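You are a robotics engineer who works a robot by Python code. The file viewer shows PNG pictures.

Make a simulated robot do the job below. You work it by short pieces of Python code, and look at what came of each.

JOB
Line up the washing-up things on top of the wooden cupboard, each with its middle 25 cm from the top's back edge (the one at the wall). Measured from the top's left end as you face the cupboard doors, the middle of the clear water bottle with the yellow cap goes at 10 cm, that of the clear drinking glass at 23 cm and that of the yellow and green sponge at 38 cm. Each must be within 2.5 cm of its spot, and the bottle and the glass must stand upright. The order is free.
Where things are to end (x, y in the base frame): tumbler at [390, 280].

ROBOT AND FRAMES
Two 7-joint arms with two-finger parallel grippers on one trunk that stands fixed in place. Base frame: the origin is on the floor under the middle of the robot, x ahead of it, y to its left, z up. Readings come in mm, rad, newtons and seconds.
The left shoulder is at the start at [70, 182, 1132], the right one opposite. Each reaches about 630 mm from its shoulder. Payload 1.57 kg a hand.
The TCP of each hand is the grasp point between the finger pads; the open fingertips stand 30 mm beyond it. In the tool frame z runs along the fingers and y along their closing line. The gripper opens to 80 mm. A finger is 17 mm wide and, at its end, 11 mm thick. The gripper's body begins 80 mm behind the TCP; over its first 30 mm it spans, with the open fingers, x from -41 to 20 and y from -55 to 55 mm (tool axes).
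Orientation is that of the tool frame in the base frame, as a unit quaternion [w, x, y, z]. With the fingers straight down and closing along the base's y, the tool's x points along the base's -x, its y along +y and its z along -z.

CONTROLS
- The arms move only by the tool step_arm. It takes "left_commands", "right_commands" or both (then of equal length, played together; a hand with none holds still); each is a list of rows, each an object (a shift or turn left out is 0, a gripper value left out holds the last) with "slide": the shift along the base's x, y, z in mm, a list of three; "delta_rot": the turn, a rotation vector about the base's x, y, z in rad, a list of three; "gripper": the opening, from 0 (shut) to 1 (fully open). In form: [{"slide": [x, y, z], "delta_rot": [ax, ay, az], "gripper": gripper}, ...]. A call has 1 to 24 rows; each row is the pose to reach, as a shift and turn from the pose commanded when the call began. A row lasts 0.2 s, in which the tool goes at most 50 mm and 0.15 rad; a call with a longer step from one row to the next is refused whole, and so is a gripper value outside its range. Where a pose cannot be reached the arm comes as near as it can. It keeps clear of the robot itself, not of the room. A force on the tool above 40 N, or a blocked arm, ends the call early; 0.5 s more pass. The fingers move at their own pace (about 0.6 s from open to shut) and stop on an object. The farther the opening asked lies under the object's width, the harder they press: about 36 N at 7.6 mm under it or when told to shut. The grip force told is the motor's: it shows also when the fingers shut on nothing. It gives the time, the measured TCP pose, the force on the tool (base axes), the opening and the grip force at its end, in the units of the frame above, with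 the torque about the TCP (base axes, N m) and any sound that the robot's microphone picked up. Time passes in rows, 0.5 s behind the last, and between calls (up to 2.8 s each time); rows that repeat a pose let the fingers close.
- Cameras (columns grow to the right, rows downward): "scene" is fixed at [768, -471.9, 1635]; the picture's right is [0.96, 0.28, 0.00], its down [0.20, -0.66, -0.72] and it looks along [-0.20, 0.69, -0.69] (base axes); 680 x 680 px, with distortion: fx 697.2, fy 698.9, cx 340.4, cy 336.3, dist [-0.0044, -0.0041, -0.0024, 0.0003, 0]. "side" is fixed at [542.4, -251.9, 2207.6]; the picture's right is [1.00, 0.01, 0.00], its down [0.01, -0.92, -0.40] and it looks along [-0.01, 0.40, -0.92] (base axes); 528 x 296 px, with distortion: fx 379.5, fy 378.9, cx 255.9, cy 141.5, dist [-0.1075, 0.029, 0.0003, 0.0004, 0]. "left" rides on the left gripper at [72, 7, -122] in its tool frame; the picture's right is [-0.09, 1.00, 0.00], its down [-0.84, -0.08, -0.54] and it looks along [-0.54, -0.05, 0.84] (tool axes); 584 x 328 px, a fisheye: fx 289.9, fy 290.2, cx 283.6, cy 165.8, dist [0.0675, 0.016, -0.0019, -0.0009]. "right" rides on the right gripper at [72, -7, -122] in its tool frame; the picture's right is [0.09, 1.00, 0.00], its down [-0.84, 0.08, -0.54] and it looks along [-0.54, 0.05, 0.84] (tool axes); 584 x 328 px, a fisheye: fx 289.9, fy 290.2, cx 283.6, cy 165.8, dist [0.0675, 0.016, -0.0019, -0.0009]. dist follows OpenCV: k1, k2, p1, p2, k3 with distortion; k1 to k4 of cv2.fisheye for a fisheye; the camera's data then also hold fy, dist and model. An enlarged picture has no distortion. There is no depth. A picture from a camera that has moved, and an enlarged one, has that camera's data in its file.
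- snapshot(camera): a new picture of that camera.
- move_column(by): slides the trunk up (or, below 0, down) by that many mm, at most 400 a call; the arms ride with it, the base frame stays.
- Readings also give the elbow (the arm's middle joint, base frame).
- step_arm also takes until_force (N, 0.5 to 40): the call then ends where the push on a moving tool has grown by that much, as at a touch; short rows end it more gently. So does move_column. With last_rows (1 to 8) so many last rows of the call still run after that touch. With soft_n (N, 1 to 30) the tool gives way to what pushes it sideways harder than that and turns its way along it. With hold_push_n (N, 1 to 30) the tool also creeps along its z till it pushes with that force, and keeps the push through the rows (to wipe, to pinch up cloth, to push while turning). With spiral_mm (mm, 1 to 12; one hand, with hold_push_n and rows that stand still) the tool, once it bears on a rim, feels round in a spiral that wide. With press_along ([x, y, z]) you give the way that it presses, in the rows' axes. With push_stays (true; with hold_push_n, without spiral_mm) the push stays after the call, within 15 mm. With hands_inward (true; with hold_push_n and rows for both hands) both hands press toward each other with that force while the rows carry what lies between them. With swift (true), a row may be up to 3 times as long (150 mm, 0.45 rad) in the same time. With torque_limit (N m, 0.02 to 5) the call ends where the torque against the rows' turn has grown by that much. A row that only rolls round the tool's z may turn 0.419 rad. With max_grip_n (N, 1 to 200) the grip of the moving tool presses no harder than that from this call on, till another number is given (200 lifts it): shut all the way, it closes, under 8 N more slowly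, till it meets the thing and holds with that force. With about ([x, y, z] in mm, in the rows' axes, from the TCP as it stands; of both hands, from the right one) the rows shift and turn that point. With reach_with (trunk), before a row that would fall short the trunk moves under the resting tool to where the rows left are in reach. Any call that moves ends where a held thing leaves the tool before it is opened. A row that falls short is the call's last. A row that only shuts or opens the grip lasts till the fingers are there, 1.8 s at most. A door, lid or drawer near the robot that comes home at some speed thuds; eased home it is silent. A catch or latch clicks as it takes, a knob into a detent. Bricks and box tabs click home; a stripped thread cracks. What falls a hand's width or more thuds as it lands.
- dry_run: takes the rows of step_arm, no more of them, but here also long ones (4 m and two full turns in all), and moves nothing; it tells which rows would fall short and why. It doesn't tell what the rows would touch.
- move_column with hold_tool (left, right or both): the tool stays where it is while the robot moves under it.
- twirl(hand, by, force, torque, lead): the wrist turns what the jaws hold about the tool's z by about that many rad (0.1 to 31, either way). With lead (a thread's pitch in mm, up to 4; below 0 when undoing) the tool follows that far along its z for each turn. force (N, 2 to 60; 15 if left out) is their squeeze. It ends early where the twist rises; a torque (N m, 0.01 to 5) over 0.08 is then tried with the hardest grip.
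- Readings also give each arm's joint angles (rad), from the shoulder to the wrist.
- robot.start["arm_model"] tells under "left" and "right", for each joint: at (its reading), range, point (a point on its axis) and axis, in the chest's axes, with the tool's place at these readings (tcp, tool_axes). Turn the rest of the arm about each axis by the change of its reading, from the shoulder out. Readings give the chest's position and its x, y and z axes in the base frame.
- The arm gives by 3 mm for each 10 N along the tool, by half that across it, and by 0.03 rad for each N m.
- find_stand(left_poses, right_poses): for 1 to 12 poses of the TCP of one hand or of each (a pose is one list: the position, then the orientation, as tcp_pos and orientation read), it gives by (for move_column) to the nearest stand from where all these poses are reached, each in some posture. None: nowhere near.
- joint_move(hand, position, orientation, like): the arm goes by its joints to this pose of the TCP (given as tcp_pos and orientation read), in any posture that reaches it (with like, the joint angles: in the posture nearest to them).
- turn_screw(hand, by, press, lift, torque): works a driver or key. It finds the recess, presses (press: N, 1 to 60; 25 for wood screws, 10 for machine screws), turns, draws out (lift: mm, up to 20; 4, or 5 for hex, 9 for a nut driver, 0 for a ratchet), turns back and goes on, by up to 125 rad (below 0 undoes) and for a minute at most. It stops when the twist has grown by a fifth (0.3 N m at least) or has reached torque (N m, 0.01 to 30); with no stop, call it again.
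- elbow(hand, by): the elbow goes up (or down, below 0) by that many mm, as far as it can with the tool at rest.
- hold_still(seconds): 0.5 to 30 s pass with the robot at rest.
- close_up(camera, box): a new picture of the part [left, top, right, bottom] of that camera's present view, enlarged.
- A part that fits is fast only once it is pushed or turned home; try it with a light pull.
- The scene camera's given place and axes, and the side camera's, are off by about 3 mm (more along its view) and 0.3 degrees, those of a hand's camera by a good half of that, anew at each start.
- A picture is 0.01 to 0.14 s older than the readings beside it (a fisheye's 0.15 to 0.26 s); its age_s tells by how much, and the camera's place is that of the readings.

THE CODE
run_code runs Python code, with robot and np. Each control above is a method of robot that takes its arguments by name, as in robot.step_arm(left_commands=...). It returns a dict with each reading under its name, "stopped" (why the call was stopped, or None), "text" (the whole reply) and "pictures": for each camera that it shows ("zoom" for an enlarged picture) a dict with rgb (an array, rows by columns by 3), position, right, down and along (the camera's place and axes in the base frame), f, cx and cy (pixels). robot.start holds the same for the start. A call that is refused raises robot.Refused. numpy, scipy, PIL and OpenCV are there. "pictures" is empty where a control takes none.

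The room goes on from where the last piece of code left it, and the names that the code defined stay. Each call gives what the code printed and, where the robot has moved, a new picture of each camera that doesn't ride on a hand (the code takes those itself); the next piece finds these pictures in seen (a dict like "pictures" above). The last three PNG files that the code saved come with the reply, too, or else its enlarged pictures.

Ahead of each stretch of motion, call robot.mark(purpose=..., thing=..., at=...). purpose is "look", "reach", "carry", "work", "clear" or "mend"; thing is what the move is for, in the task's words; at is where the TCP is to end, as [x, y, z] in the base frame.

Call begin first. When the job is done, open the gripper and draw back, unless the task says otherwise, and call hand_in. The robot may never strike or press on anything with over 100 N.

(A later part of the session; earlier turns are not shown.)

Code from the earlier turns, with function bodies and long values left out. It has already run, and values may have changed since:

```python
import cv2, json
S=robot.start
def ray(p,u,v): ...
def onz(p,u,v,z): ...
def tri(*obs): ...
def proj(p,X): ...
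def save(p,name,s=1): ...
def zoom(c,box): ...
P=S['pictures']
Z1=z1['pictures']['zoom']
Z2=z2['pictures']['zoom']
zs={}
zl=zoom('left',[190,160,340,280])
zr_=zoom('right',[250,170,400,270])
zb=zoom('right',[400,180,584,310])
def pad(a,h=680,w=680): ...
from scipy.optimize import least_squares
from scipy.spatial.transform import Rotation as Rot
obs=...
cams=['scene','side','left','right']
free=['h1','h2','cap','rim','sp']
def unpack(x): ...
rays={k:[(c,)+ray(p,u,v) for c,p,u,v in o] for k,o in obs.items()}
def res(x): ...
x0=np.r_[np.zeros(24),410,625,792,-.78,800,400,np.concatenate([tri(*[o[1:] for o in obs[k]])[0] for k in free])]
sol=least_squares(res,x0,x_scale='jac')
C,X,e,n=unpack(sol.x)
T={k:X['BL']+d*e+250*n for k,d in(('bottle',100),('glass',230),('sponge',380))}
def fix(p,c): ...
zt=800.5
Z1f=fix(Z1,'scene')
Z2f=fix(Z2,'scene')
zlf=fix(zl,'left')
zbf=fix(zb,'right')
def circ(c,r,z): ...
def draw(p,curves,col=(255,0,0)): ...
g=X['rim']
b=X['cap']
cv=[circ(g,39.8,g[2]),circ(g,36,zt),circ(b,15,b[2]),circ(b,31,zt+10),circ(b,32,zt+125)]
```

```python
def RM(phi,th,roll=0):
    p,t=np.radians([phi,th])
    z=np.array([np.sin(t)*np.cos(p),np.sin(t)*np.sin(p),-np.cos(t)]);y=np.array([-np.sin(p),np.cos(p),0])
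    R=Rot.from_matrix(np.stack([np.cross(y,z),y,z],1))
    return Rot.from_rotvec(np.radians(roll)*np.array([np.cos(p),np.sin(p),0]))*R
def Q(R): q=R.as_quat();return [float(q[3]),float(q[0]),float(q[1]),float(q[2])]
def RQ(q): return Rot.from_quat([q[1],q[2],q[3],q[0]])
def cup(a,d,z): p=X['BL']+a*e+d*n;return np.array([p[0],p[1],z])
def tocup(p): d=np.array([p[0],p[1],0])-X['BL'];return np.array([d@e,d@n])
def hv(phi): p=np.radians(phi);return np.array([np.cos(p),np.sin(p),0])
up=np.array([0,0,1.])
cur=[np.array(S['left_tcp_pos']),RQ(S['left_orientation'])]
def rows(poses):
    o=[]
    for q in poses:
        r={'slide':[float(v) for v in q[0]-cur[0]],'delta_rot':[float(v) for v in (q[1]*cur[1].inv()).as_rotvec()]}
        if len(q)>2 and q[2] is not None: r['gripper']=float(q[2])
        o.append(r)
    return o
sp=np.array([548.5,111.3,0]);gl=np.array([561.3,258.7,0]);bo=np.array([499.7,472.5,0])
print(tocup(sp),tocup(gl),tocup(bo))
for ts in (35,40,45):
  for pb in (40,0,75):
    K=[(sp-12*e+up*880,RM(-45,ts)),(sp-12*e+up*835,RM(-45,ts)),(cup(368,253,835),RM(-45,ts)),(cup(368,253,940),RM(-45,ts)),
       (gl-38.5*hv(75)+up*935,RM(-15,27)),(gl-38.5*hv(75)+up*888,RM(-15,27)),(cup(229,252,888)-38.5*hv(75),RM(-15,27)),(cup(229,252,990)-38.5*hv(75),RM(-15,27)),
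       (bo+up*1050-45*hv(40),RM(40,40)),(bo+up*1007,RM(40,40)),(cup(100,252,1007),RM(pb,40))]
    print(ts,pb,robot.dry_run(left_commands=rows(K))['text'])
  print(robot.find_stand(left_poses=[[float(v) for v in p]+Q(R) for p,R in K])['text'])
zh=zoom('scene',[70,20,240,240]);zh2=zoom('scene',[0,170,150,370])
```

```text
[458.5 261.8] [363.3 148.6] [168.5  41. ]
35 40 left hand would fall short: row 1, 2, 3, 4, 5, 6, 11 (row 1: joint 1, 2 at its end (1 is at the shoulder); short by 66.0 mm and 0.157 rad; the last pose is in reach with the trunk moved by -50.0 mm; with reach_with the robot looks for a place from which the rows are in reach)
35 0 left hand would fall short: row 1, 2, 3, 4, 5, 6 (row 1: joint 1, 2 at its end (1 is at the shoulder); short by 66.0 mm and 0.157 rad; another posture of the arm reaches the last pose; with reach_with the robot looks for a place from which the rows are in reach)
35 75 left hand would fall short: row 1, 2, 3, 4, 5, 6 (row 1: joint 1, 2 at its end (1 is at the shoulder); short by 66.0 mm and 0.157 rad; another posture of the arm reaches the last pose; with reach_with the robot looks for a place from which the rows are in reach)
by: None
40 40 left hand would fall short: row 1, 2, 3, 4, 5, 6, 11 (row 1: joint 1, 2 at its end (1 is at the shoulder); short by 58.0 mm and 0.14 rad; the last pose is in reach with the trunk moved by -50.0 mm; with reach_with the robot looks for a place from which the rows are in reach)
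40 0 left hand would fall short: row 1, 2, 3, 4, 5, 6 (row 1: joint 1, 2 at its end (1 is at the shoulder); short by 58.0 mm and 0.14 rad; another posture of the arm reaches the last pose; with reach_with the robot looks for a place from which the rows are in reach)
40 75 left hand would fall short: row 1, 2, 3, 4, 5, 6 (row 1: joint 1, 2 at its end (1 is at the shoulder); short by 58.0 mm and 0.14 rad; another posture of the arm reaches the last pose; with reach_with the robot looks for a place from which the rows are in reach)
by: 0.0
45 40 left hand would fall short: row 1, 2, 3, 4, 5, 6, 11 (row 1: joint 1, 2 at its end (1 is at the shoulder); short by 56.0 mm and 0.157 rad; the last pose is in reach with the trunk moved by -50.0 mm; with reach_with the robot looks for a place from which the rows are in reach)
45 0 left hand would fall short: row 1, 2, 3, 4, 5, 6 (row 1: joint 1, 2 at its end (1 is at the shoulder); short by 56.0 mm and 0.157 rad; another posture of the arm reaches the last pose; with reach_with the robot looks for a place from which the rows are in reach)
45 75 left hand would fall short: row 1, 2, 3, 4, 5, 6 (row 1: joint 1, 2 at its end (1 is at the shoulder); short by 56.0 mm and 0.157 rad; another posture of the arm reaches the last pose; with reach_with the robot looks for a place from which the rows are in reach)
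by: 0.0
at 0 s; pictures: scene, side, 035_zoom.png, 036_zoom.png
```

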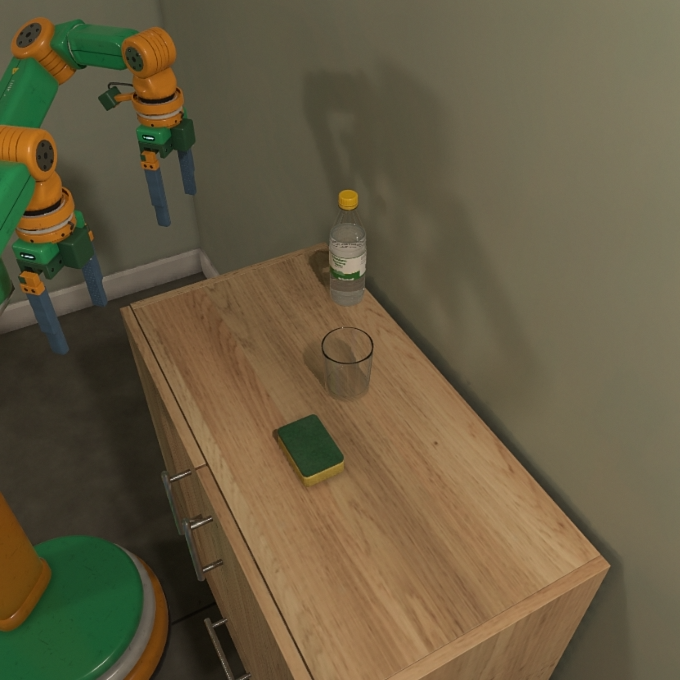

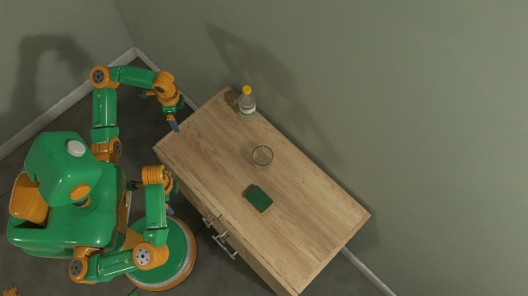

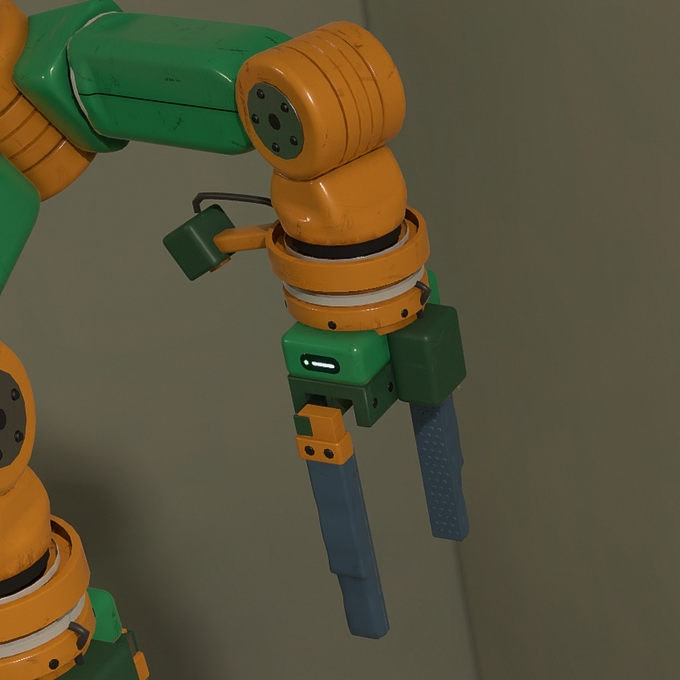

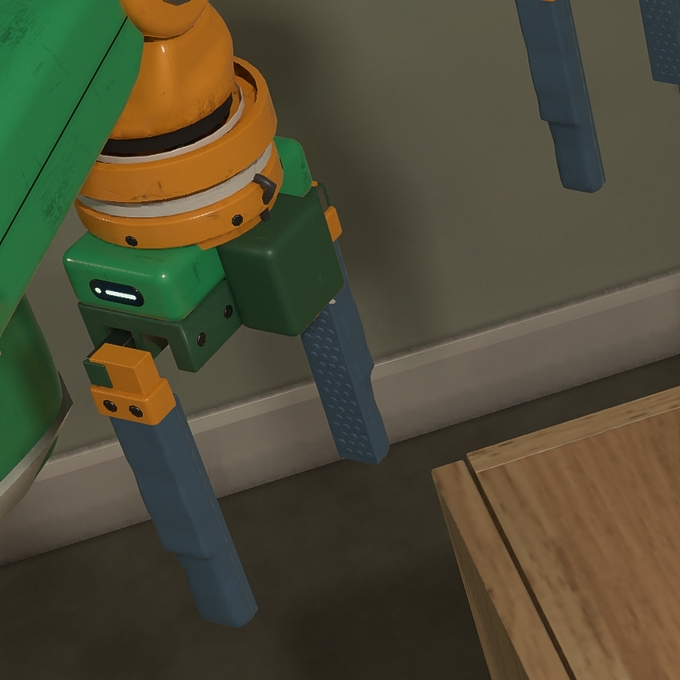

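```python
AM=S['arm_model'];CH=np.array(S['chest position']);CA=np.array(S['chest axes']).T
def fk(q,hand='left',dz=0):
    m=AM[hand];R=np.eye(3);t=np.zeros(3);pts=[]
    for i in range(7):
        p=np.array(m['point'][i]);a=np.array(m['axis'][i]);a=a/np.linalg.norm(a)
        pts.append(R@p+t)
        Ri=cv2.Rodrigues(a*(q[i]-m['at'][i]))[0]
        t=t+R@(p-Ri@p);R=R@Ri
    o=CH+up*dz
    return o+CA@(R@np.array(m['tcp'])+t),Rot.from_matrix(CA@R@np.array(m['tool_axes']).T),o+np.array(pts)@CA.T
lo,hi=np.array(AM['left']['range']).T
q0=np.array(S['left_joint angles']);print(fk(q0)[0],fk(q0)[2][3])
def ik(p,R,qs,dz=0,w=1.0,hand='left',mg=.05):
    def f(q):
        a,B,_=fk(q,hand,dz);return np.r_[a-p,300*(B*R.inv()).as_rotvec(),w*(q-qs)]
    s=least_squares(f,np.clip(qs,lo+mg+.001,hi-mg-.001),bounds=(lo+mg,hi-mg));return s.x,np.linalg.norm(s.fun[:6])
np.set_printoptions(precision=2,suppress=True,linewidth=160)
rng=np.random.default_rng(0)
for ts in (40,):
    p,R=sp-13*e+up*835,RM(-45,ts);sols=[]
    for i in range(50):
        q,er=ik(p,R,rng.uniform(lo,hi) if i else q0)
        if er<1.5: sols.append(q)
    for q in sorted(sols,key=lambda q:np.abs(q-q0).sum()): print(ts,q,fk(q)[2][3],round(np.abs(q-q0).sum(),2))
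```

```text
[ 263.5  337.6 1059.3] [  67.9  378.1 1231.3]
40 [ 0.83  0.27 -0.42  0.89  0.94 -1.09 -0.75] [ 241.85  232.86 1003.8 ] 6.61
40 [ 0.81  0.22 -0.3   0.89  0.85 -1.13 -0.79] [ 241.27  224.82 1000.16] 6.62
40 [ 0.84  0.3  -0.48  0.89  0.99 -1.07 -0.73] [ 242.24  236.34 1005.75] 6.62
40 [ 0.8   0.12 -0.07  0.89  0.66 -1.21 -0.88] [241.12 207.99 995.7 ] 6.67
40 [ 0.9   0.38 -0.72  0.89  1.18 -0.97 -0.67] [ 244.82  249.75 1016.17] 6.69
40 [ 0.8   0.03  0.13  0.89  0.49 -1.26 -0.97] [242.37 192.51 995.25] 6.95
40 [ 1.07  0.48 -1.19  0.89  1.53 -0.78 -0.62] [ 252.39  265.69 1040.86] 6.99
40 [ 1.18  0.51 -1.46  0.89  1.76 -0.67 -0.63] [ 257.79  269.41 1056.7 ] 7.24
40 [ 1.26  0.51 -1.67  0.89  1.96 -0.59 -0.67] [ 262.2   269.35 1068.73] 7.46
40 [ 1.26 -0.34  1.65  0.89  2.43  1.19  1.51] [ 272.85  130.56 1063.84] 10.43
40 [ 1.57 -0.17  2.52  0.89  1.78  0.87  1.28] [ 287.94  158.25 1112.16] 10.85
40 [ 1.56 -0.17  2.52  0.89  1.78  0.87  1.28] [ 287.94  158.27 1112.14] 10.85
40 [ 1.56  0.35 -2.52  0.89  0.07  0.4   1.86] [ 280.22  244.89 1112.25] 12.23
40 [ 1.56  0.35 -2.52  0.89  0.07  0.4   1.86] [ 280.22  244.86 1112.19] 12.23
40 [ 1.56  0.35 -2.52  0.89  0.07  0.4   1.86] [ 280.22  244.88 1112.24] 12.23
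40 [ 1.01  0.46 -1.04  0.89 -1.72  0.84  2.51] [ 249.8   262.03 1032.8 ] 12.97
40 [ 0.8   0.14 -0.11  0.89 -2.45  1.19  2.28] [241.1  210.75 996.22] 12.99
40 [ 1.13  0.5  -1.35  0.89 -1.47  0.71  2.52] [ 255.55  268.35 1050.2 ] 12.99
40 [ 0.8   0.14 -0.1   0.89 -2.46  1.2   2.28] [241.08 210.46 996.14] 12.99
40 [ 0.8   0.13 -0.08  0.89 -2.47  1.2   2.27] [241.12 208.85 995.86] 12.99
40 [ 0.79  0.12 -0.05  0.89 -2.5   1.21  2.26] [241.2  206.75 995.58] 13.0
40 [ 1.53 -0.21  2.4   0.89 -1.27 -0.92 -1.84] [ 286.62  151.99 1107.  ] 13.17
40 [ 1.54 -0.2   2.42  0.89 -1.29 -0.91 -1.84] [ 286.91  153.21 1108.06] 13.22
40 [ 1.57 -0.17  2.52  0.89 -1.36 -0.87 -1.86] [ 287.95  158.33 1112.2 ] 13.44
40 [ 0.82 -0.05  0.32  0.89 -2.81  1.3   2.09] [244.52 178.49 997.69] 13.61
40 [ 0.82 -0.05  0.32  0.89 -2.81  1.3   2.09] [244.54 178.5  997.72] 13.61
at 0 s; pictures: none, as the robot has not moved
```

```python
Rs=RM(-45,40);zS=Rs.as_matrix()[:,2]
ps=sp-12*e+up*834.5
pre=ps-45*zS+up*45
for seed in ([1.07,.48,-1.19,.89,1.53,-.78,-.62],[.9,.6,-.72,1.3,1.18,-.97,-.67],[.7,.5,-.5,1.3,1.1,-1.2,-.67]):
    q1,er=ik(pre,Rs,np.array(seed));print(pre,q1,er)
    for s in np.linspace(0,1,9):
        p,R,pts=fk(q0+(q1-q0)*s);print('  ',p,tocup(p),R.as_matrix()[:,2],'elbow',pts[3],'wrist',pts[5])
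q=ik(pre,Rs,np.array([.9,.6,-.72,1.3,1.18,-.97,-.67]))[0]
K=[(ps,Rs),(cup(368,253,835),Rs),(cup(368,253,940),Rs),
       (gl-38.5*hv(75)+up*935,RM(-15,27)),(gl-38.5*hv(75)+up*888,RM(-15,27)),(cup(229,252,888)-38.5*hv(75),RM(-15,27)),(cup(229,252,990)-38.5*hv(75),RM(-15,27)),
       (bo+up*1050-45*hv(40),RM(40,40)),(bo+up*1007,RM(40,40))]
for p,R in K:
    q,er=ik(p,R,q);print(p,q,round(er,1),fk(q)[2][3])
for pb in (-20,0,20,40,60,80):
    qq,er=ik(cup(100,252,1007),RM(pb,40),q);print(pb,qq,round(er,1),fk(qq)[2][3])
print('room corner',tocup(tri((P['scene'],201,249),(P['side'],135,47))[0]),tri((P['scene'],201,249),(P['side'],135,47)))
```

```text
[519.56 140.24 913.97] [ 1.18  0.73 -1.18  1.3   1.49 -0.95 -0.35] 0.007666432789617479
   [ 263.46  337.55 1059.31] [ 96.96 303.52] [ 0.  0. -1.] elbow [  67.9   378.09 1231.3 ] wrist [ 262.96  337.28 1269.31]
   [ 291.47  344.82 1034.25] [111.62 278.57] [ 0.12 -0.13 -0.98] elbow [  69.24  392.18 1196.69] wrist [ 266.31  372.96 1240.83]
   [ 322.38  344.01 1006.66] [134.05 257.28] [ 0.22 -0.24 -0.95] elbow [  78.8   399.74 1162.31] wrist [ 277.01  394.8  1205.31]
   [356.02 332.89 978.6 ] [165.69 241.34] [ 0.29 -0.33 -0.9 ] elbow [  96.04  400.57 1130.7 ] wrist [ 295.5   401.14 1167.76]
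   [391.48 310.6  952.77] [206.53 232.02] [ 0.34 -0.39 -0.86] elbow [ 119.68  394.72 1104.11] wrist [ 320.47  391.74 1132.98]
   [427.2  277.82 931.83] [254.96 229.93] [ 0.37 -0.43 -0.82] elbow [ 147.87  382.49 1084.29] wrist [ 349.17  367.78 1104.8 ]
   [461.36 236.58 917.76] [308.27 234.92] [ 0.4  -0.45 -0.8 ] elbow [ 178.38  364.38 1072.37] wrist [ 378.16  331.62 1085.54]
   [492.45 189.74 911.68] [363.39 246.03] [ 0.42 -0.46 -0.78] elbow [ 208.81  341.1  1068.75] wrist [ 404.05  286.4  1075.82]
   [519.57 140.24 913.97] [417.57 261.84] [ 0.45 -0.45 -0.77] elbow [ 236.8   313.51 1073.12] wrist [ 424.14  235.66 1074.87]
[519.56 140.24 913.97] [ 0.96  0.61 -0.73  1.3   1.22 -1.18 -0.41] 0.002340115877299134
   [ 263.46  337.55 1059.31] [ 96.96 303.52] [ 0.  0. -1.] elbow [  67.9   378.09 1231.3 ] wrist [ 262.96  337.28 1269.31]
   [ 293.05  347.46 1036.86] [110.87 275.58] [ 0.12 -0.11 -0.99] elbow [  71.9   392.78 1194.71] wrist [ 267.35  369.98 1244.07]
   [ 324.42  349.87 1011.25] [131.34 251.69] [ 0.22 -0.2  -0.96] elbow [  82.87  400.12 1157.92] wrist [ 278.23  391.19 1211.9 ]
   [357.83 342.33 984.19] [160.29 233.39] [ 0.29 -0.27 -0.92] elbow [ 100.33  399.87 1123.18] wrist [ 296.01  398.94 1176.73]
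   [392.87 323.31 958.19] [198.52 222.05] [ 0.35 -0.33 -0.88] elbow [ 123.22  392.04 1092.52] wrist [ 319.81  392.23 1142.62]
   [428.41 292.42 936.05] [245.49 218.75] [ 0.38 -0.37 -0.84] elbow [ 150.    376.95 1067.65] wrist [ 347.61  371.11 1113.19]
   [462.72 250.4  920.25] [299.46 224.19] [ 0.41 -0.41 -0.81] elbow [ 178.77  355.14 1049.76] wrist [ 376.49  336.6  1091.23]
   [493.77 198.93 912.59] [357.82 238.6 ] [ 0.43 -0.44 -0.79] elbow [ 207.42  327.43 1039.52] wrist [ 403.11  290.61 1078.35]
   [519.56 140.24 913.97] [417.56 261.85] [ 0.45 -0.45 -0.77] elbow [ 233.81  294.8  1036.97] wrist [ 424.14  235.66 1074.87]
[519.56 140.24 913.97] [ 0.86  0.49 -0.48  1.3   1.06 -1.31 -0.48] 0.0018185881394435662
   [ 263.46  337.55 1059.31] [ 96.96 303.52] [ 0.  0. -1.] elbow [  67.9   378.09 1231.3 ] wrist [ 262.96  337.28 1269.31]
   [ 294.38  348.68 1038.2 ] [110.95 273.78] [ 0.13 -0.1  -0.99] elbow [  73.41  393.42 1192.49] wrist [ 267.67  368.76 1245.53]
   [ 326.6   352.38 1013.69] [131.11 248.37] [ 0.23 -0.18 -0.96] elbow [  85.54  400.47 1153.25] wrist [ 278.59  389.74 1214.69]
   [360.43 346.16 987.26] [159.42 228.85] [ 0.31 -0.25 -0.92] elbow [ 103.75  398.97 1115.92] wrist [ 296.13  398.03 1180.33]
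   [395.56 328.23 961.3 ] [196.93 216.67] [ 0.36 -0.31 -0.88] elbow [ 126.94  388.98 1082.65] wrist [ 319.55  392.32 1146.28]
   [430.94 297.83 938.61] [243.45 213.13] [ 0.4  -0.35 -0.85] elbow [ 153.54  370.9  1055.25] wrist [ 347.05  372.2  1116.18]
   [464.87 255.32 921.87] [297.5  219.19] [ 0.42 -0.4  -0.82] elbow [ 181.62  345.45 1035.03] wrist [ 375.89  338.26 1093.05]
   [495.17 202.07 913.22] [356.59 235.39] [ 0.44 -0.43 -0.79] elbow [ 209.03  313.64 1022.78] wrist [ 402.76  291.99 1078.98]
   [519.56 140.24 913.97] [417.56 261.85] [ 0.45 -0.45 -0.77] elbow [ 233.58  276.72 1018.64] wrist [ 424.14  235.66 1074.87]
[540.02 119.79 834.5 ] [ 0.92  0.39 -0.76  0.88  1.21 -0.95 -0.67] 0.0 [ 246.13  250.42 1018.57]
[490.79 181.55 835.  ] [ 0.7   0.71 -0.68  1.27  1.3  -0.98 -0.63] 0.0 [ 196.3   313.98 1008.68]
[490.79 181.55 940.  ] [ 0.9   0.81 -0.65  1.49  1.34 -1.25 -0.4 ] 0.0 [ 207.66  331.32 1046.35]
[551.34 221.51 935.  ] [ 1.24  0.52 -0.82  0.95  0.99 -1.36 -0.02] 0.0 [ 262.79  275.99 1081.3 ]
[551.34 221.51 888.  ] [ 1.14  0.5  -0.84  0.9   0.97 -1.23 -0.05] 0.0 [ 258.49  271.89 1061.53]
[383.27 243.39 888.  ] [ 0.74  1.32 -0.92  2.13  1.09 -1.12  0.55] 0.0 [ 129.18  389.48 1087.66]
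[383.27 243.39 990.  ] [ 1.05  1.3  -0.75  2.14  1.39 -1.5   0.51] 0.0 [ 142.89  388.58 1109.04]
[ 465.23  443.57 1050.  ] [ 1.32  1.12 -0.83  1.42  0.83 -1.58  0.76] 0.0 [ 181.34  371.7  1119.43]
[ 499.7  472.5 1007. ] [ 1.3   0.99 -0.87  1.06  0.78 -1.33  0.63] 0.0 [ 204.22  355.39 1110.08]
-20 [ 1.73  2.1  -1.48  2.03  1.89 -1.17 -0.44] 0.0 [ -18.68  382.72 1119.87]
0 [ 1.57  2.16 -1.37  2.29  1.6  -1.02  0.15] 0.0 [ -33.3   375.82 1136.6 ]
20 [ 1.42  2.1  -1.25  2.46  1.27 -1.12  0.83] 1.5 [ -18.48  382.04 1152.7 ]
40 [ 1.22  1.85 -1.02  2.46  1.13 -1.48  1.36] 12.5 [  36.23  397.89 1156.6 ]
60 [ 1.19  1.55 -0.96  2.46  1.05 -1.94  1.79] 0.0 [  97.09  400.43 1134.73]
80 [ 2.34  1.27 -2.24  2.27  1.24 -1.96  2.23] 0.0 [ 139.05  385.79 1178.48]
room corner [-1053.98   -19.95] (array([-321.34, 1380.3 ,   78.45]), [2.8, 2.8])
at 0 s; pictures: none, as the robot has not moved
```

```python
pre=ps-45*zS+up*95
q1,er=ik(pre,Rs,np.array([1.15,.7,-1.0,1.3,1.4,-1.1,-.35]));print(q1,er)
path=[fk(q0+(q1-q0)*s)[0] for s in np.linspace(0,1,21)];print('min z',min(p[2] for p in path))
assert er<1 and min(p[2] for p in path)>945
L=lambda v:[float(x) for x in v]
def show(r):
    print({k:v for k,v in r.items() if k.startswith('left') or k in('stopped','time','chest position')})
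    print([l for l in r['text'].split('\n') if not l.startswith(('left_','right_','chest','trunk','time'))])
robot.mark(purpose='reach',thing='yellow and green sponge',at=L(ps))
r=robot.joint_move(hand='left',position=L(pre),orientation=Q(Rs),like=L(q1));show(r)
cur=[pre.copy(),Rs]
print(robot.dry_run(left_commands=rows([(ps+up*50,Rs),(ps,Rs),(ps+up*20,Rs),(cup(368,253,835),Rs),(cup(368,253,940),Rs)]+K[3:]+[(cup(100,252,1007),RM(0,40))]))['text'])
h1=robot.snapshot(camera='left')['pictures']['left']
def rect(c,a,b,z):
    t=np.linspace(-1,1,15);c=np.array([c[0],c[1],z])
    return np.array([c+a*s*e+b*k*n for s in t for k in(-1,1)]+[c+a*k*e+b*s*n for s in t for k in(-1,1)])
save(draw(h1,[rect(sp,48,32.5,827.5),circ(gl,39.8,892.6)]),'h.png',2)
```

```text
[ 1.21  0.71 -0.98  1.34  1.42 -1.16 -0.3 ] 0.0007068542968968027
min z 953.0203818739324
{'stopped': None, 'time': 3.1, 'left_tcp_pos': [519.8, 140.3, 964.3], 'left_orientation': [0.315, 0.359, 0.869, -0.13], 'left_wrist_force': [0.1, 0.1, 0.1], 'left_ft_torque': [0.01, -0.03, -0.03], 'left_opening': 79.8, 'left_gripper_force': 0.1, 'left_joint angles': [1.203, 0.721, -0.977, 1.367, 1.401, -1.162, -0.281], 'left_elbow': [238.3, 315.2, 1082.1], 'chest position': [4.5, 2.1, 1133.1]}
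[]
every row is in reach
at 3 s; pictures: scene, side, h.png
```

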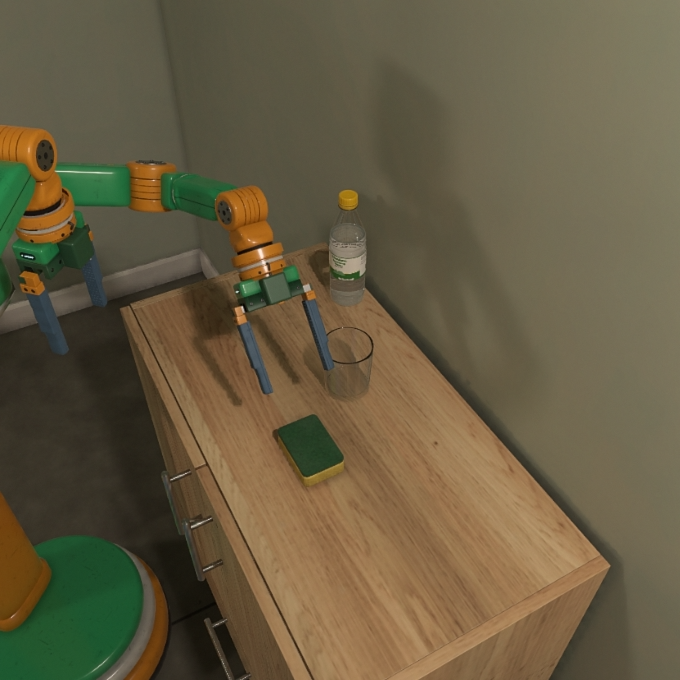

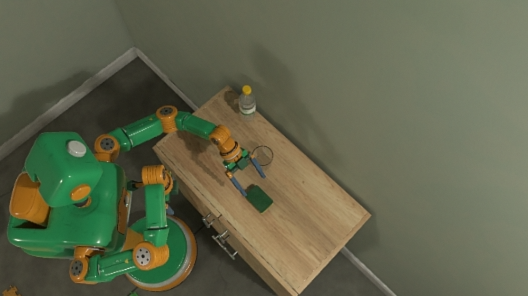

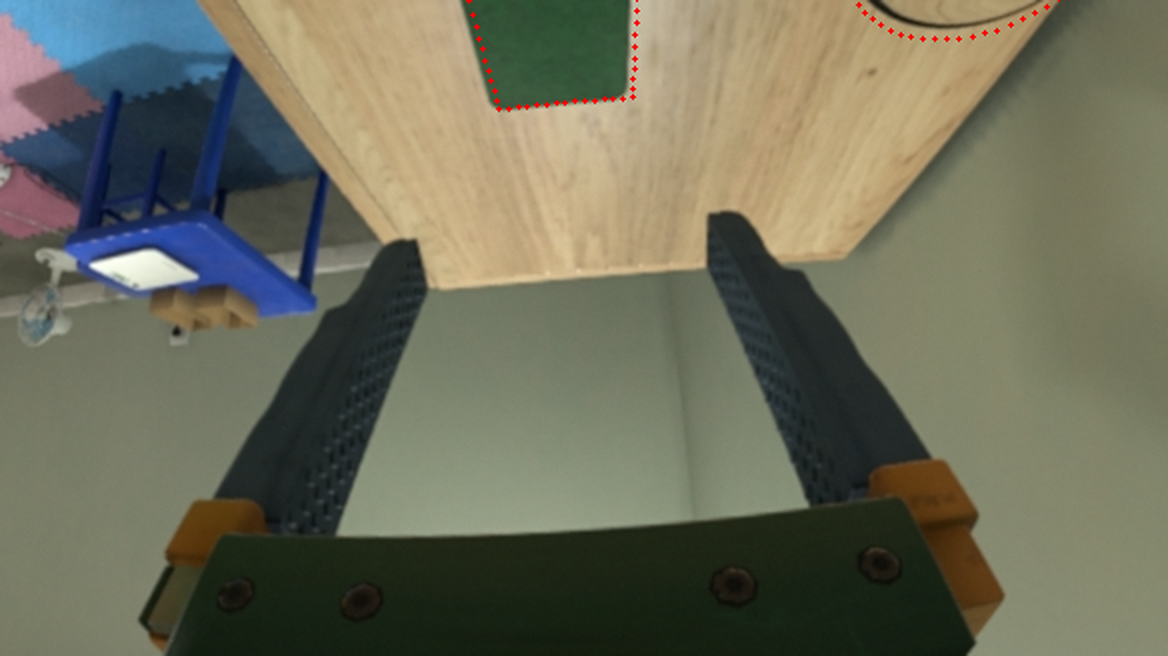

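```python
from scipy.interpolate import PchipInterpolator
def plan(way,step=32,g0=None,g1=None,gwin=(0,1),nmin=4):
    # smooth eased path from cur through way=[(p,R),...]
    Ps=np.array([cur[0]]+[w[0] for w in way]);Rs_=[cur[1]]+[w[1] for w in way]
    V=np.array([(R*cur[1].inv()).as_rotvec() for R in Rs_])
    d=np.maximum(np.linalg.norm(np.diff(Ps,axis=0),axis=1),330*np.linalg.norm(np.diff(V,axis=0),axis=1))
    s=np.r_[0,np.cumsum(d)];f=PchipInterpolator(s,np.c_[Ps,V])
    for N in range(nmin,25):
        t=(np.arange(N)+.5)/N;v=np.minimum(1,np.minimum(t,1-t)/.3);u=np.cumsum(v)/v.sum()
        Y=f(np.r_[0,u]*s[-1]);D=np.diff(Y,axis=0)
        if np.linalg.norm(D[:,:3],axis=1).max()<=step and np.linalg.norm(D[:,3:],axis=1).max()<=min(.14,step/300):break
    out=[]
    for ui,y in zip(u,Y[1:]):
        g=None if g1 is None else g0+(g1-g0)*np.clip((ui-gwin[0])/(gwin[1]-gwin[0]),0,1)
        out.append((y[:3],Rot.from_rotvec(y[3:])*cur[1],g))
    return out
def go(poses,**kw):
    global cur
    r=robot.step_arm(left_commands=rows(poses),**kw);show(r)
    if r['stopped'] is None and np.linalg.norm(np.array(r['left_tcp_pos'])-poses[-1][0])<4: cur=[poses[-1][0].copy(),poses[-1][1]]
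    else: cur=[np.array(r['left_tcp_pos']),poses[-1][1]];print('** ended off aim')
    return r
ps=ps+1.0*n
robot.mark(purpose='reach',thing='yellow and green sponge',at=L(ps))
r=go(plan([(ps+up*35-4*e,Rs),(ps,Rs)]))
if r['stopped'] is None and np.linalg.norm(r['left_wrist_force'])<4:
    r=go([(ps,Rs,0.0)],max_grip_n=8)
zoom('scene',[220,320,420,520]);save(robot.snapshot(camera='left')['pictures']['left'],'h.png',2)
```

```text
{'stopped': None, 'time': 4.9, 'left_tcp_pos': [539.1, 118.3, 833.9], 'left_orientation': [0.315, 0.36, 0.868, -0.132], 'left_wrist_force': [-0.8, -0.4, -0.3], 'left_ft_torque': [-0.02, -0.01, 0.01], 'left_opening': 79.8, 'left_gripper_force': 0.0, 'left_joint angles': [0.984, 0.461, -1.0, 0.925, 1.37, -0.852, -0.602], 'left_elbow': [247.6, 263.2, 1030.9], "left joints allow a turn about the tool's z of": [2.269, -3.665], 'chest position': [4.6, 1.8, 1133.1]}
["left joints allow a turn about the tool's z of: [2.269, -3.665]"]
{'stopped': None, 'time': 7.3, 'left_tcp_pos': [538.6, 118.7, 833.6], 'left_orientation': [0.319, 0.359, 0.868, -0.13], 'left_wrist_force': [0.7, -0.2, 1.7], 'left_mean force': [0.17, 0.12, 0.31], 'left_ft_torque': [0.0, -0.03, 0.01], 'left_opening': 53.1, 'left_gripper_force': 4.8, 'left_joint angles': [0.979, 0.464, -0.998, 0.932, 1.367, -0.846, -0.604], 'left_elbow': [246.7, 260.6, 1030.7], "left joints allow a turn about the tool's z of": [2.269, -3.665], 'chest position': [4.3, 1.8, 1133.1]}
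["left joints allow a turn about the tool's z of: [2.269, -3.665]"]
at 7 s; pictures: scene, side, h.png
```

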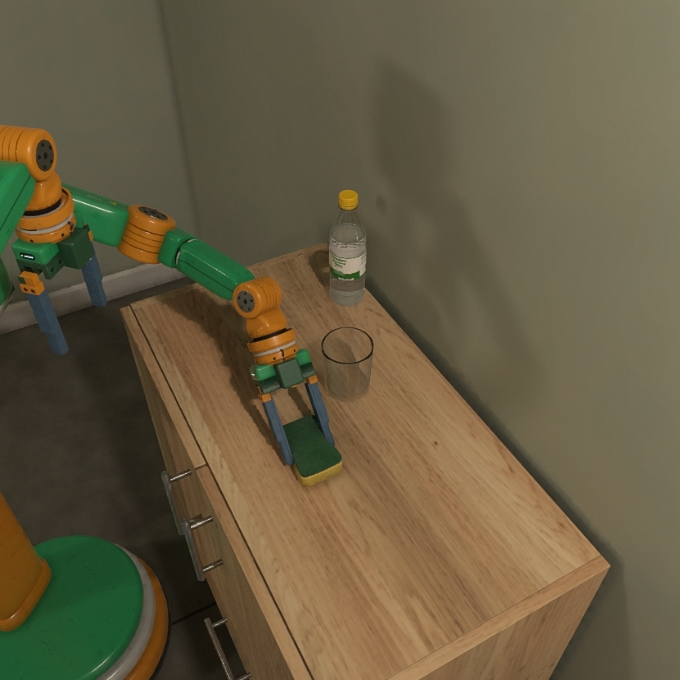

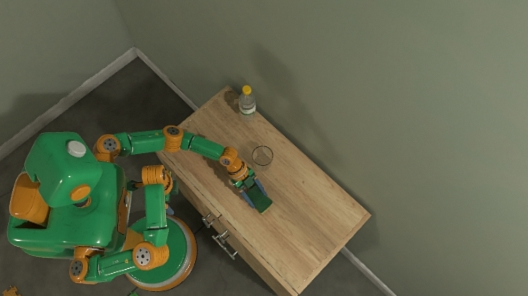

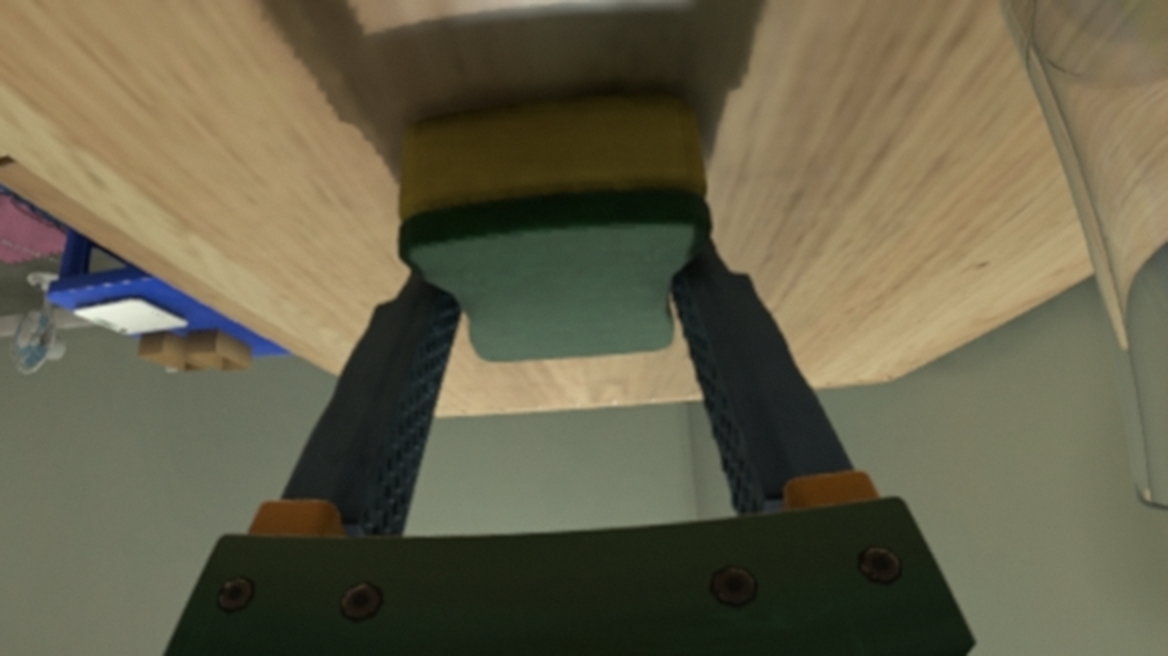

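```python
pd=cup(368,253,834.0)
robot.mark(purpose='carry',thing='yellow and green sponge',at=L(pd))
r=go(plan([(ps+up*18-10*e,Rs),(pd+up*18+10*e,Rs),(pd,Rs)],step=22))
a=zoom('scene',[200,280,400,480]);b_=zoom('side',[200,130,320,220]);hh=robot.snapshot(camera='left')['pictures']['left']
cv=[rect(cup(380,250,0),48,32.5,827.5),circ(gl,39.8,892.6)]
save(np.hstack([draw(fix(a,'scene'),cv),np.vstack([pad(draw(fix(b_,'side'),cv),340,584),pad(draw(hh,cv),340,584)])]),'h.png')
```

```text
{'stopped': None, 'time': 9.4, 'left_tcp_pos': [491.4, 181.4, 836.0], 'left_orientation': [0.318, 0.36, 0.867, -0.13], 'left_wrist_force': [0.6, -1.0, 1.6], 'left_ft_torque': [-0.03, -0.03, 0.0], 'left_opening': 51.6, 'left_gripper_force': 5.4, 'left_joint angles': [0.826, 0.808, -0.976, 1.29, 1.468, -0.824, -0.593], 'left_elbow': [201.1, 326.3, 1028.5], "left joints allow a turn about the tool's z of": [2.269, -3.665], 'chest position': [4.1, 2.1, 1133.6]}
["left joints allow a turn about the tool's z of: [2.269, -3.665]"]
at 9 s; pictures: scene, side, h.png
```

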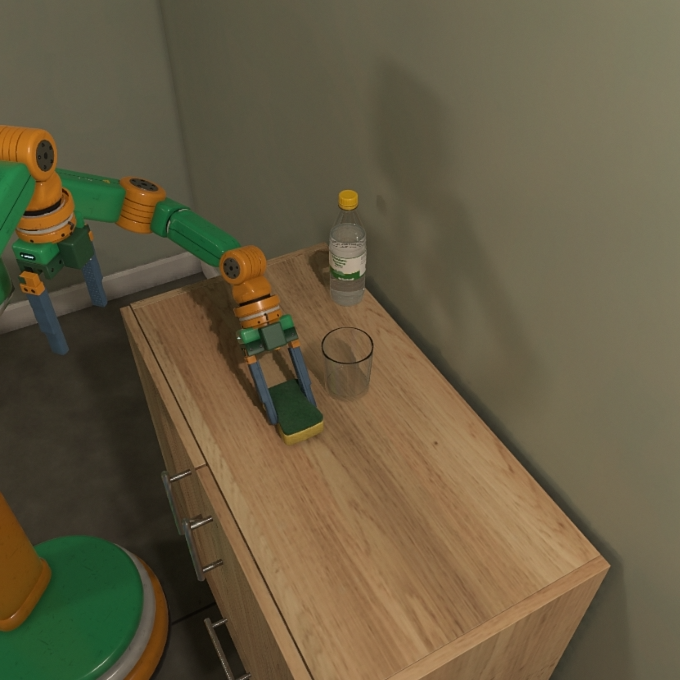

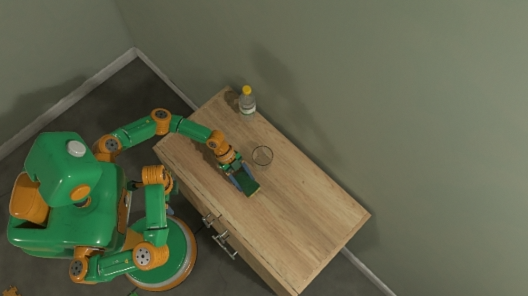

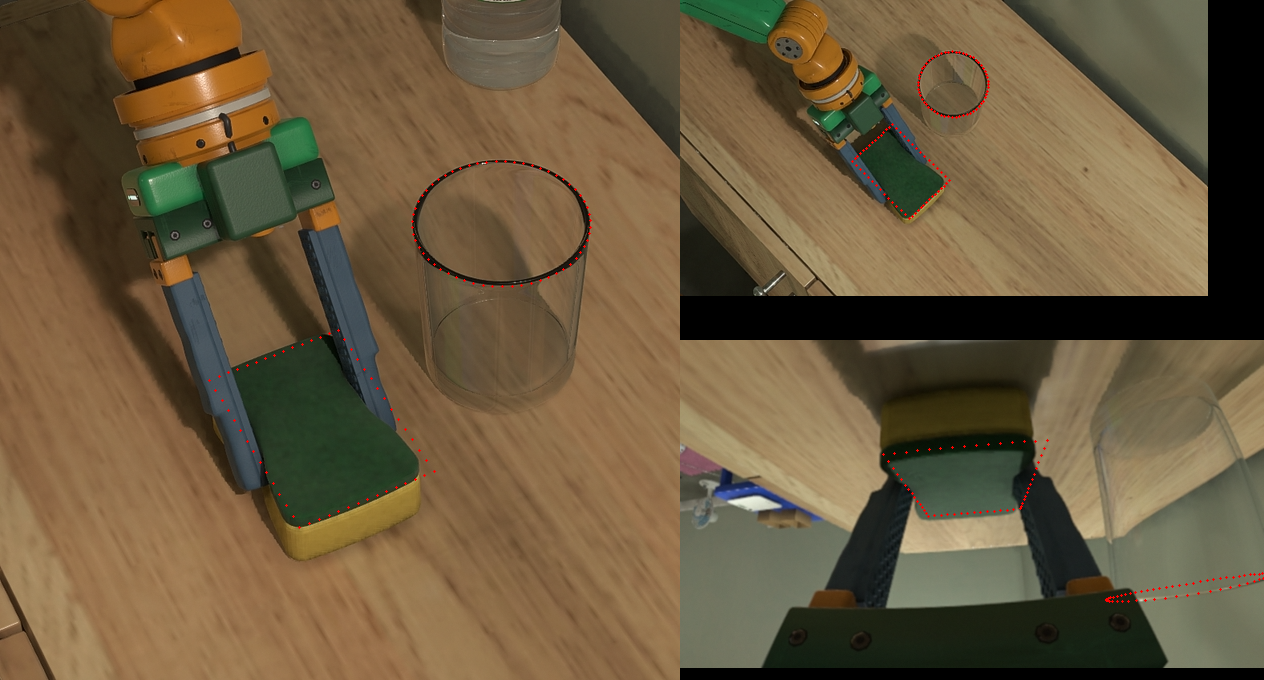

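```python
Rg=RM(-15,27,2.4);zG=Rg.as_matrix()[:,2]
offg=-4.5*hv(-15)-36.5*hv(75)
pg=gl+offg+up*887+np.array([-.7,0,0])
robot.mark(purpose='clear',thing='yellow and green sponge',at=L(pd+up*110))
r=go([(pd,Rs,0.95)])
way=[(pd+up*60-6*e,Rs),(pd+up*112-4*e,RM(-39,37)),(pg-55*zG+up*12,RM(-16,27.5,2.4)),(pg-30*zG,Rg),(pg,Rg)]
pl=plan(way,step=26,g0=.95,g1=.42,gwin=(.22,.55))
for p,R,g_ in pl:
    M=R.as_matrix();t=p+30*M[:,2]+(40*g_+6)*M[:,1];print(p,round(g_,2),'inner tip r,z',round(np.linalg.norm((t-gl)[:2])),round(t[2]))
dr=robot.dry_run(left_commands=rows(pl))['text'];print(dr)
if 'every row' in dr and r['left_opening']>70:
    robot.mark(purpose='reach',thing='clear drinking glass',at=L(pg))
    r=go(pl)
    a=zoom('scene',[240,280,420,460]);b_=zoom('side',[200,130,320,220]);hh=robot.snapshot(camera='left')['pictures']['left']
    save(np.hstack([draw(fix(a,'scene'),cv),np.vstack([pad(draw(fix(b_,'side'),cv),340,584),pad(draw(hh,cv),340,584)])]),'h.png')
```

```text
{'stopped': None, 'time': 10.2, 'left_tcp_pos': [491.2, 181.7, 835.5], 'left_orientation': [0.318, 0.36, 0.867, -0.131], 'left_wrist_force': [-0.7, -0.1, -0.4], 'left_mean force': [0.19, -0.35, 0.55], 'left_ft_torque': [-0.05, -0.02, -0.02], 'left_opening': 76.7, 'left_gripper_force': 0.0, 'left_joint angles': [0.824, 0.808, -0.974, 1.29, 1.47, -0.824, -0.595], 'left_elbow': [201.1, 326.3, 1028.5], "left joints allow a turn about the tool's z of": [2.269, -3.665], 'chest position': [4.3, 2.2, 1133.6]}
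["left joints allow a turn about the tool's z of: [2.269, -3.665]"]
[490.59 181.75 835.58] 0.95 inner tip r,z 65 813
[490.03 182.31 840.31] 0.95 inner tip r,z 65 817
[489.16 183.18 848.2 ] 0.95 inner tip r,z 64 825
[488.12 184.22 859.25] 0.95 inner tip r,z 64 836
[487.12 185.22 873.47] 0.95 inner tip r,z 63 850
[486.56 185.78 890.88] 0.95 inner tip r,z 63 868
[486.75 185.42 915.27] 0.92 inner tip r,z 64 892
[487.4  184.62 939.62] 0.81 inner tip r,z 67 916
[488.41 184.72 946.23] 0.71 inner tip r,z 69 922
[490.94 188.85 946.78] 0.6 inner tip r,z 67 922
[495.03 196.4  947.2 ] 0.5 inner tip r,z 62 922
[500.26 205.74 947.53] 0.42 inner tip r,z 54 922
[506.24 215.24 947.75] 0.42 inner tip r,z 42 922
[512.57 223.29 947.89] 0.42 inner tip r,z 33 922
[518.83 228.26 947.95] 0.42 inner tip r,z 25 922
[524.66 228.89 944.24] 0.42 inner tip r,z 20 919
[529.98 227.76 924.56] 0.42 inner tip r,z 17 899
[535.12 226.73 909.51] 0.42 inner tip r,z 14 884
[539.87 225.87 899.52] 0.42 inner tip r,z 13 874
[543.63 225.19 892.52] 0.42 inner tip r,z 14 867
[546.   224.76 888.37] 0.42 inner tip r,z 15 863
[546.81 224.61 887.  ] 0.42 inner tip r,z 15 861
every row is in reach
{'stopped': None, 'time': 14.8, 'left_tcp_pos': [547.5, 226.2, 885.9], 'left_orientation': [0.233, 0.131, 0.964, -0.012], 'left_wrist_force': [-0.2, -0.3, 0.4], 'left_ft_torque': [-0.01, 0.0, 0.01], 'left_opening': 34.5, 'left_gripper_force': 0.0, 'left_joint angles': [1.18, 0.586, -1.042, 1.016, 1.066, -1.175, 0.066], 'left_elbow': [251.4, 288.0, 1069.9], "left joints allow a turn about the tool's z of": [3.142, -3.665], 'chest position': [4.8, 2.2, 1133.6]}
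["left joints allow a turn about the tool's z of: [3.142, -3.665]"]
at 15 s; pictures: scene, side, h.png
```

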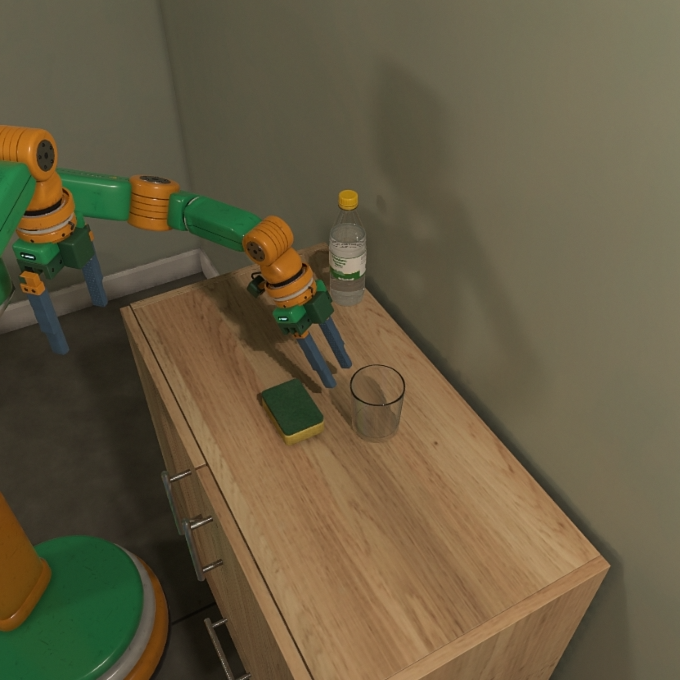

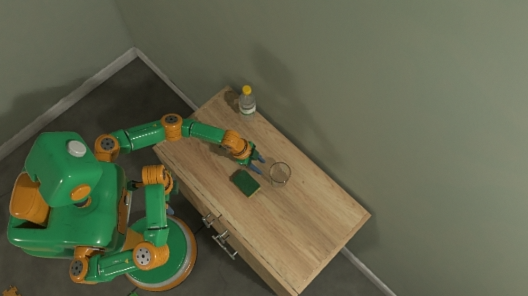

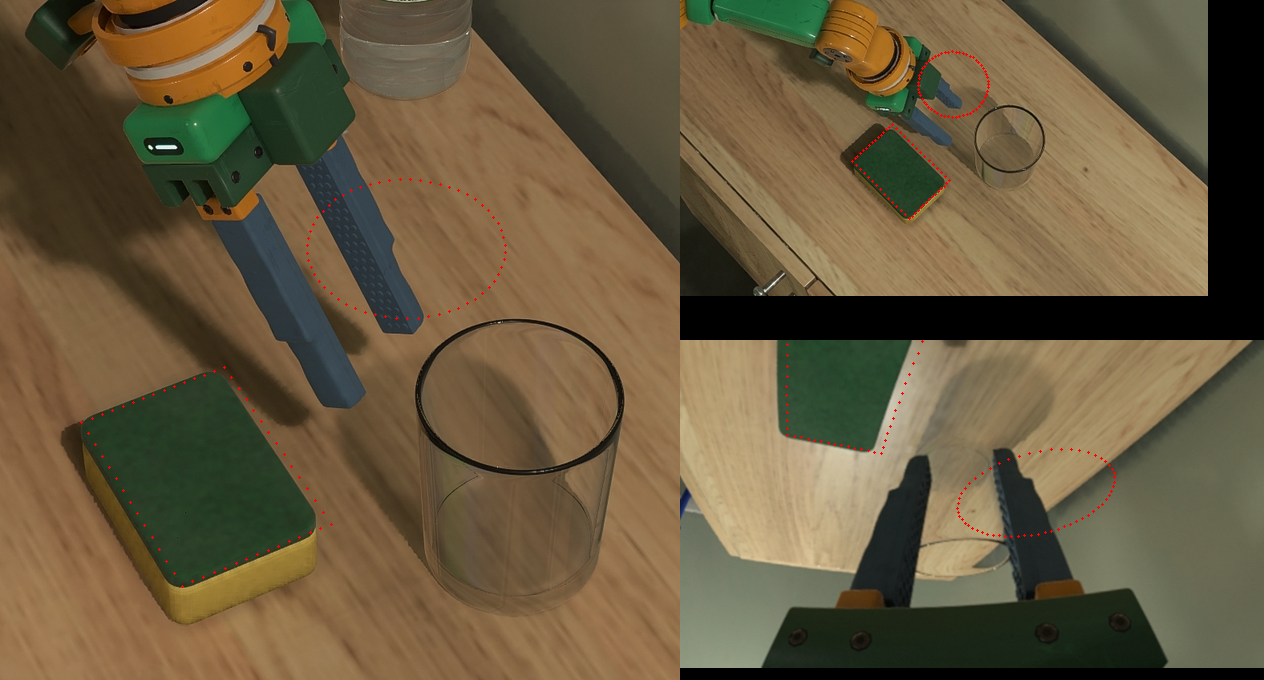

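```python
print(r['text'])
a=zoom('scene',[320,345,434,459]);b_=zoom('side',[236,148,324,198]);c_=zoom('left',[200,90,380,260])
save(np.hstack([a['rgb'],pad(b_['rgb'],680,528),pad(c_['rgb'],680,584)]),'h.png')
print(onz(fix(seen['scene'],'scene'),377.5,385,892.6),onz(fix(seen['side'],'side'),280,172,892.6))
```

```text
time: 14.8
left_tcp_pos: [547.5, 226.2, 885.9]
left_orientation: [0.233, 0.131, 0.964, -0.012]
left_wrist_force: [-0.2, -0.3, 0.4]
left_ft_torque: [-0.01, 0.0, 0.01]
left_opening: 34.5
left_gripper_force: 0.0
left_joint angles: [1.18, 0.586, -1.042, 1.016, 1.066, -1.175, 0.066]
left_elbow: [251.4, 288.0, 1069.9]
right_tcp_pos: [274.2, 52.5, 1067.4]
right_orientation: [-0.001, 0.0, 1.0, -0.001]
right_wrist_force: [-0.7, 0.6, -0.2]
right_ft_torque: [0.05, 0.01, 0.0]
right_opening: 79.9
right_gripper_force: 0.0
right_joint angles: [1.944, -0.08, -1.285, 1.487, -1.21, 1.838, -1.471]
right_elbow: [268.7, -142.4, 1217.0]
left joints allow a turn about the tool's z of: [3.142, -3.665]
trunk travel left (down, up): [-770.0, 170.0]
chest position: [4.8, 2.2, 1133.6]
chest axes: [[1.0, 0.0, -0.0032], [0.0, 1.0, -0.0015], [0.0032, 0.0015, 1.0]]
[625.3  193.33 892.6 ] [624.36 194.74 892.6 ]
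at 15 s; pictures: h.png
```

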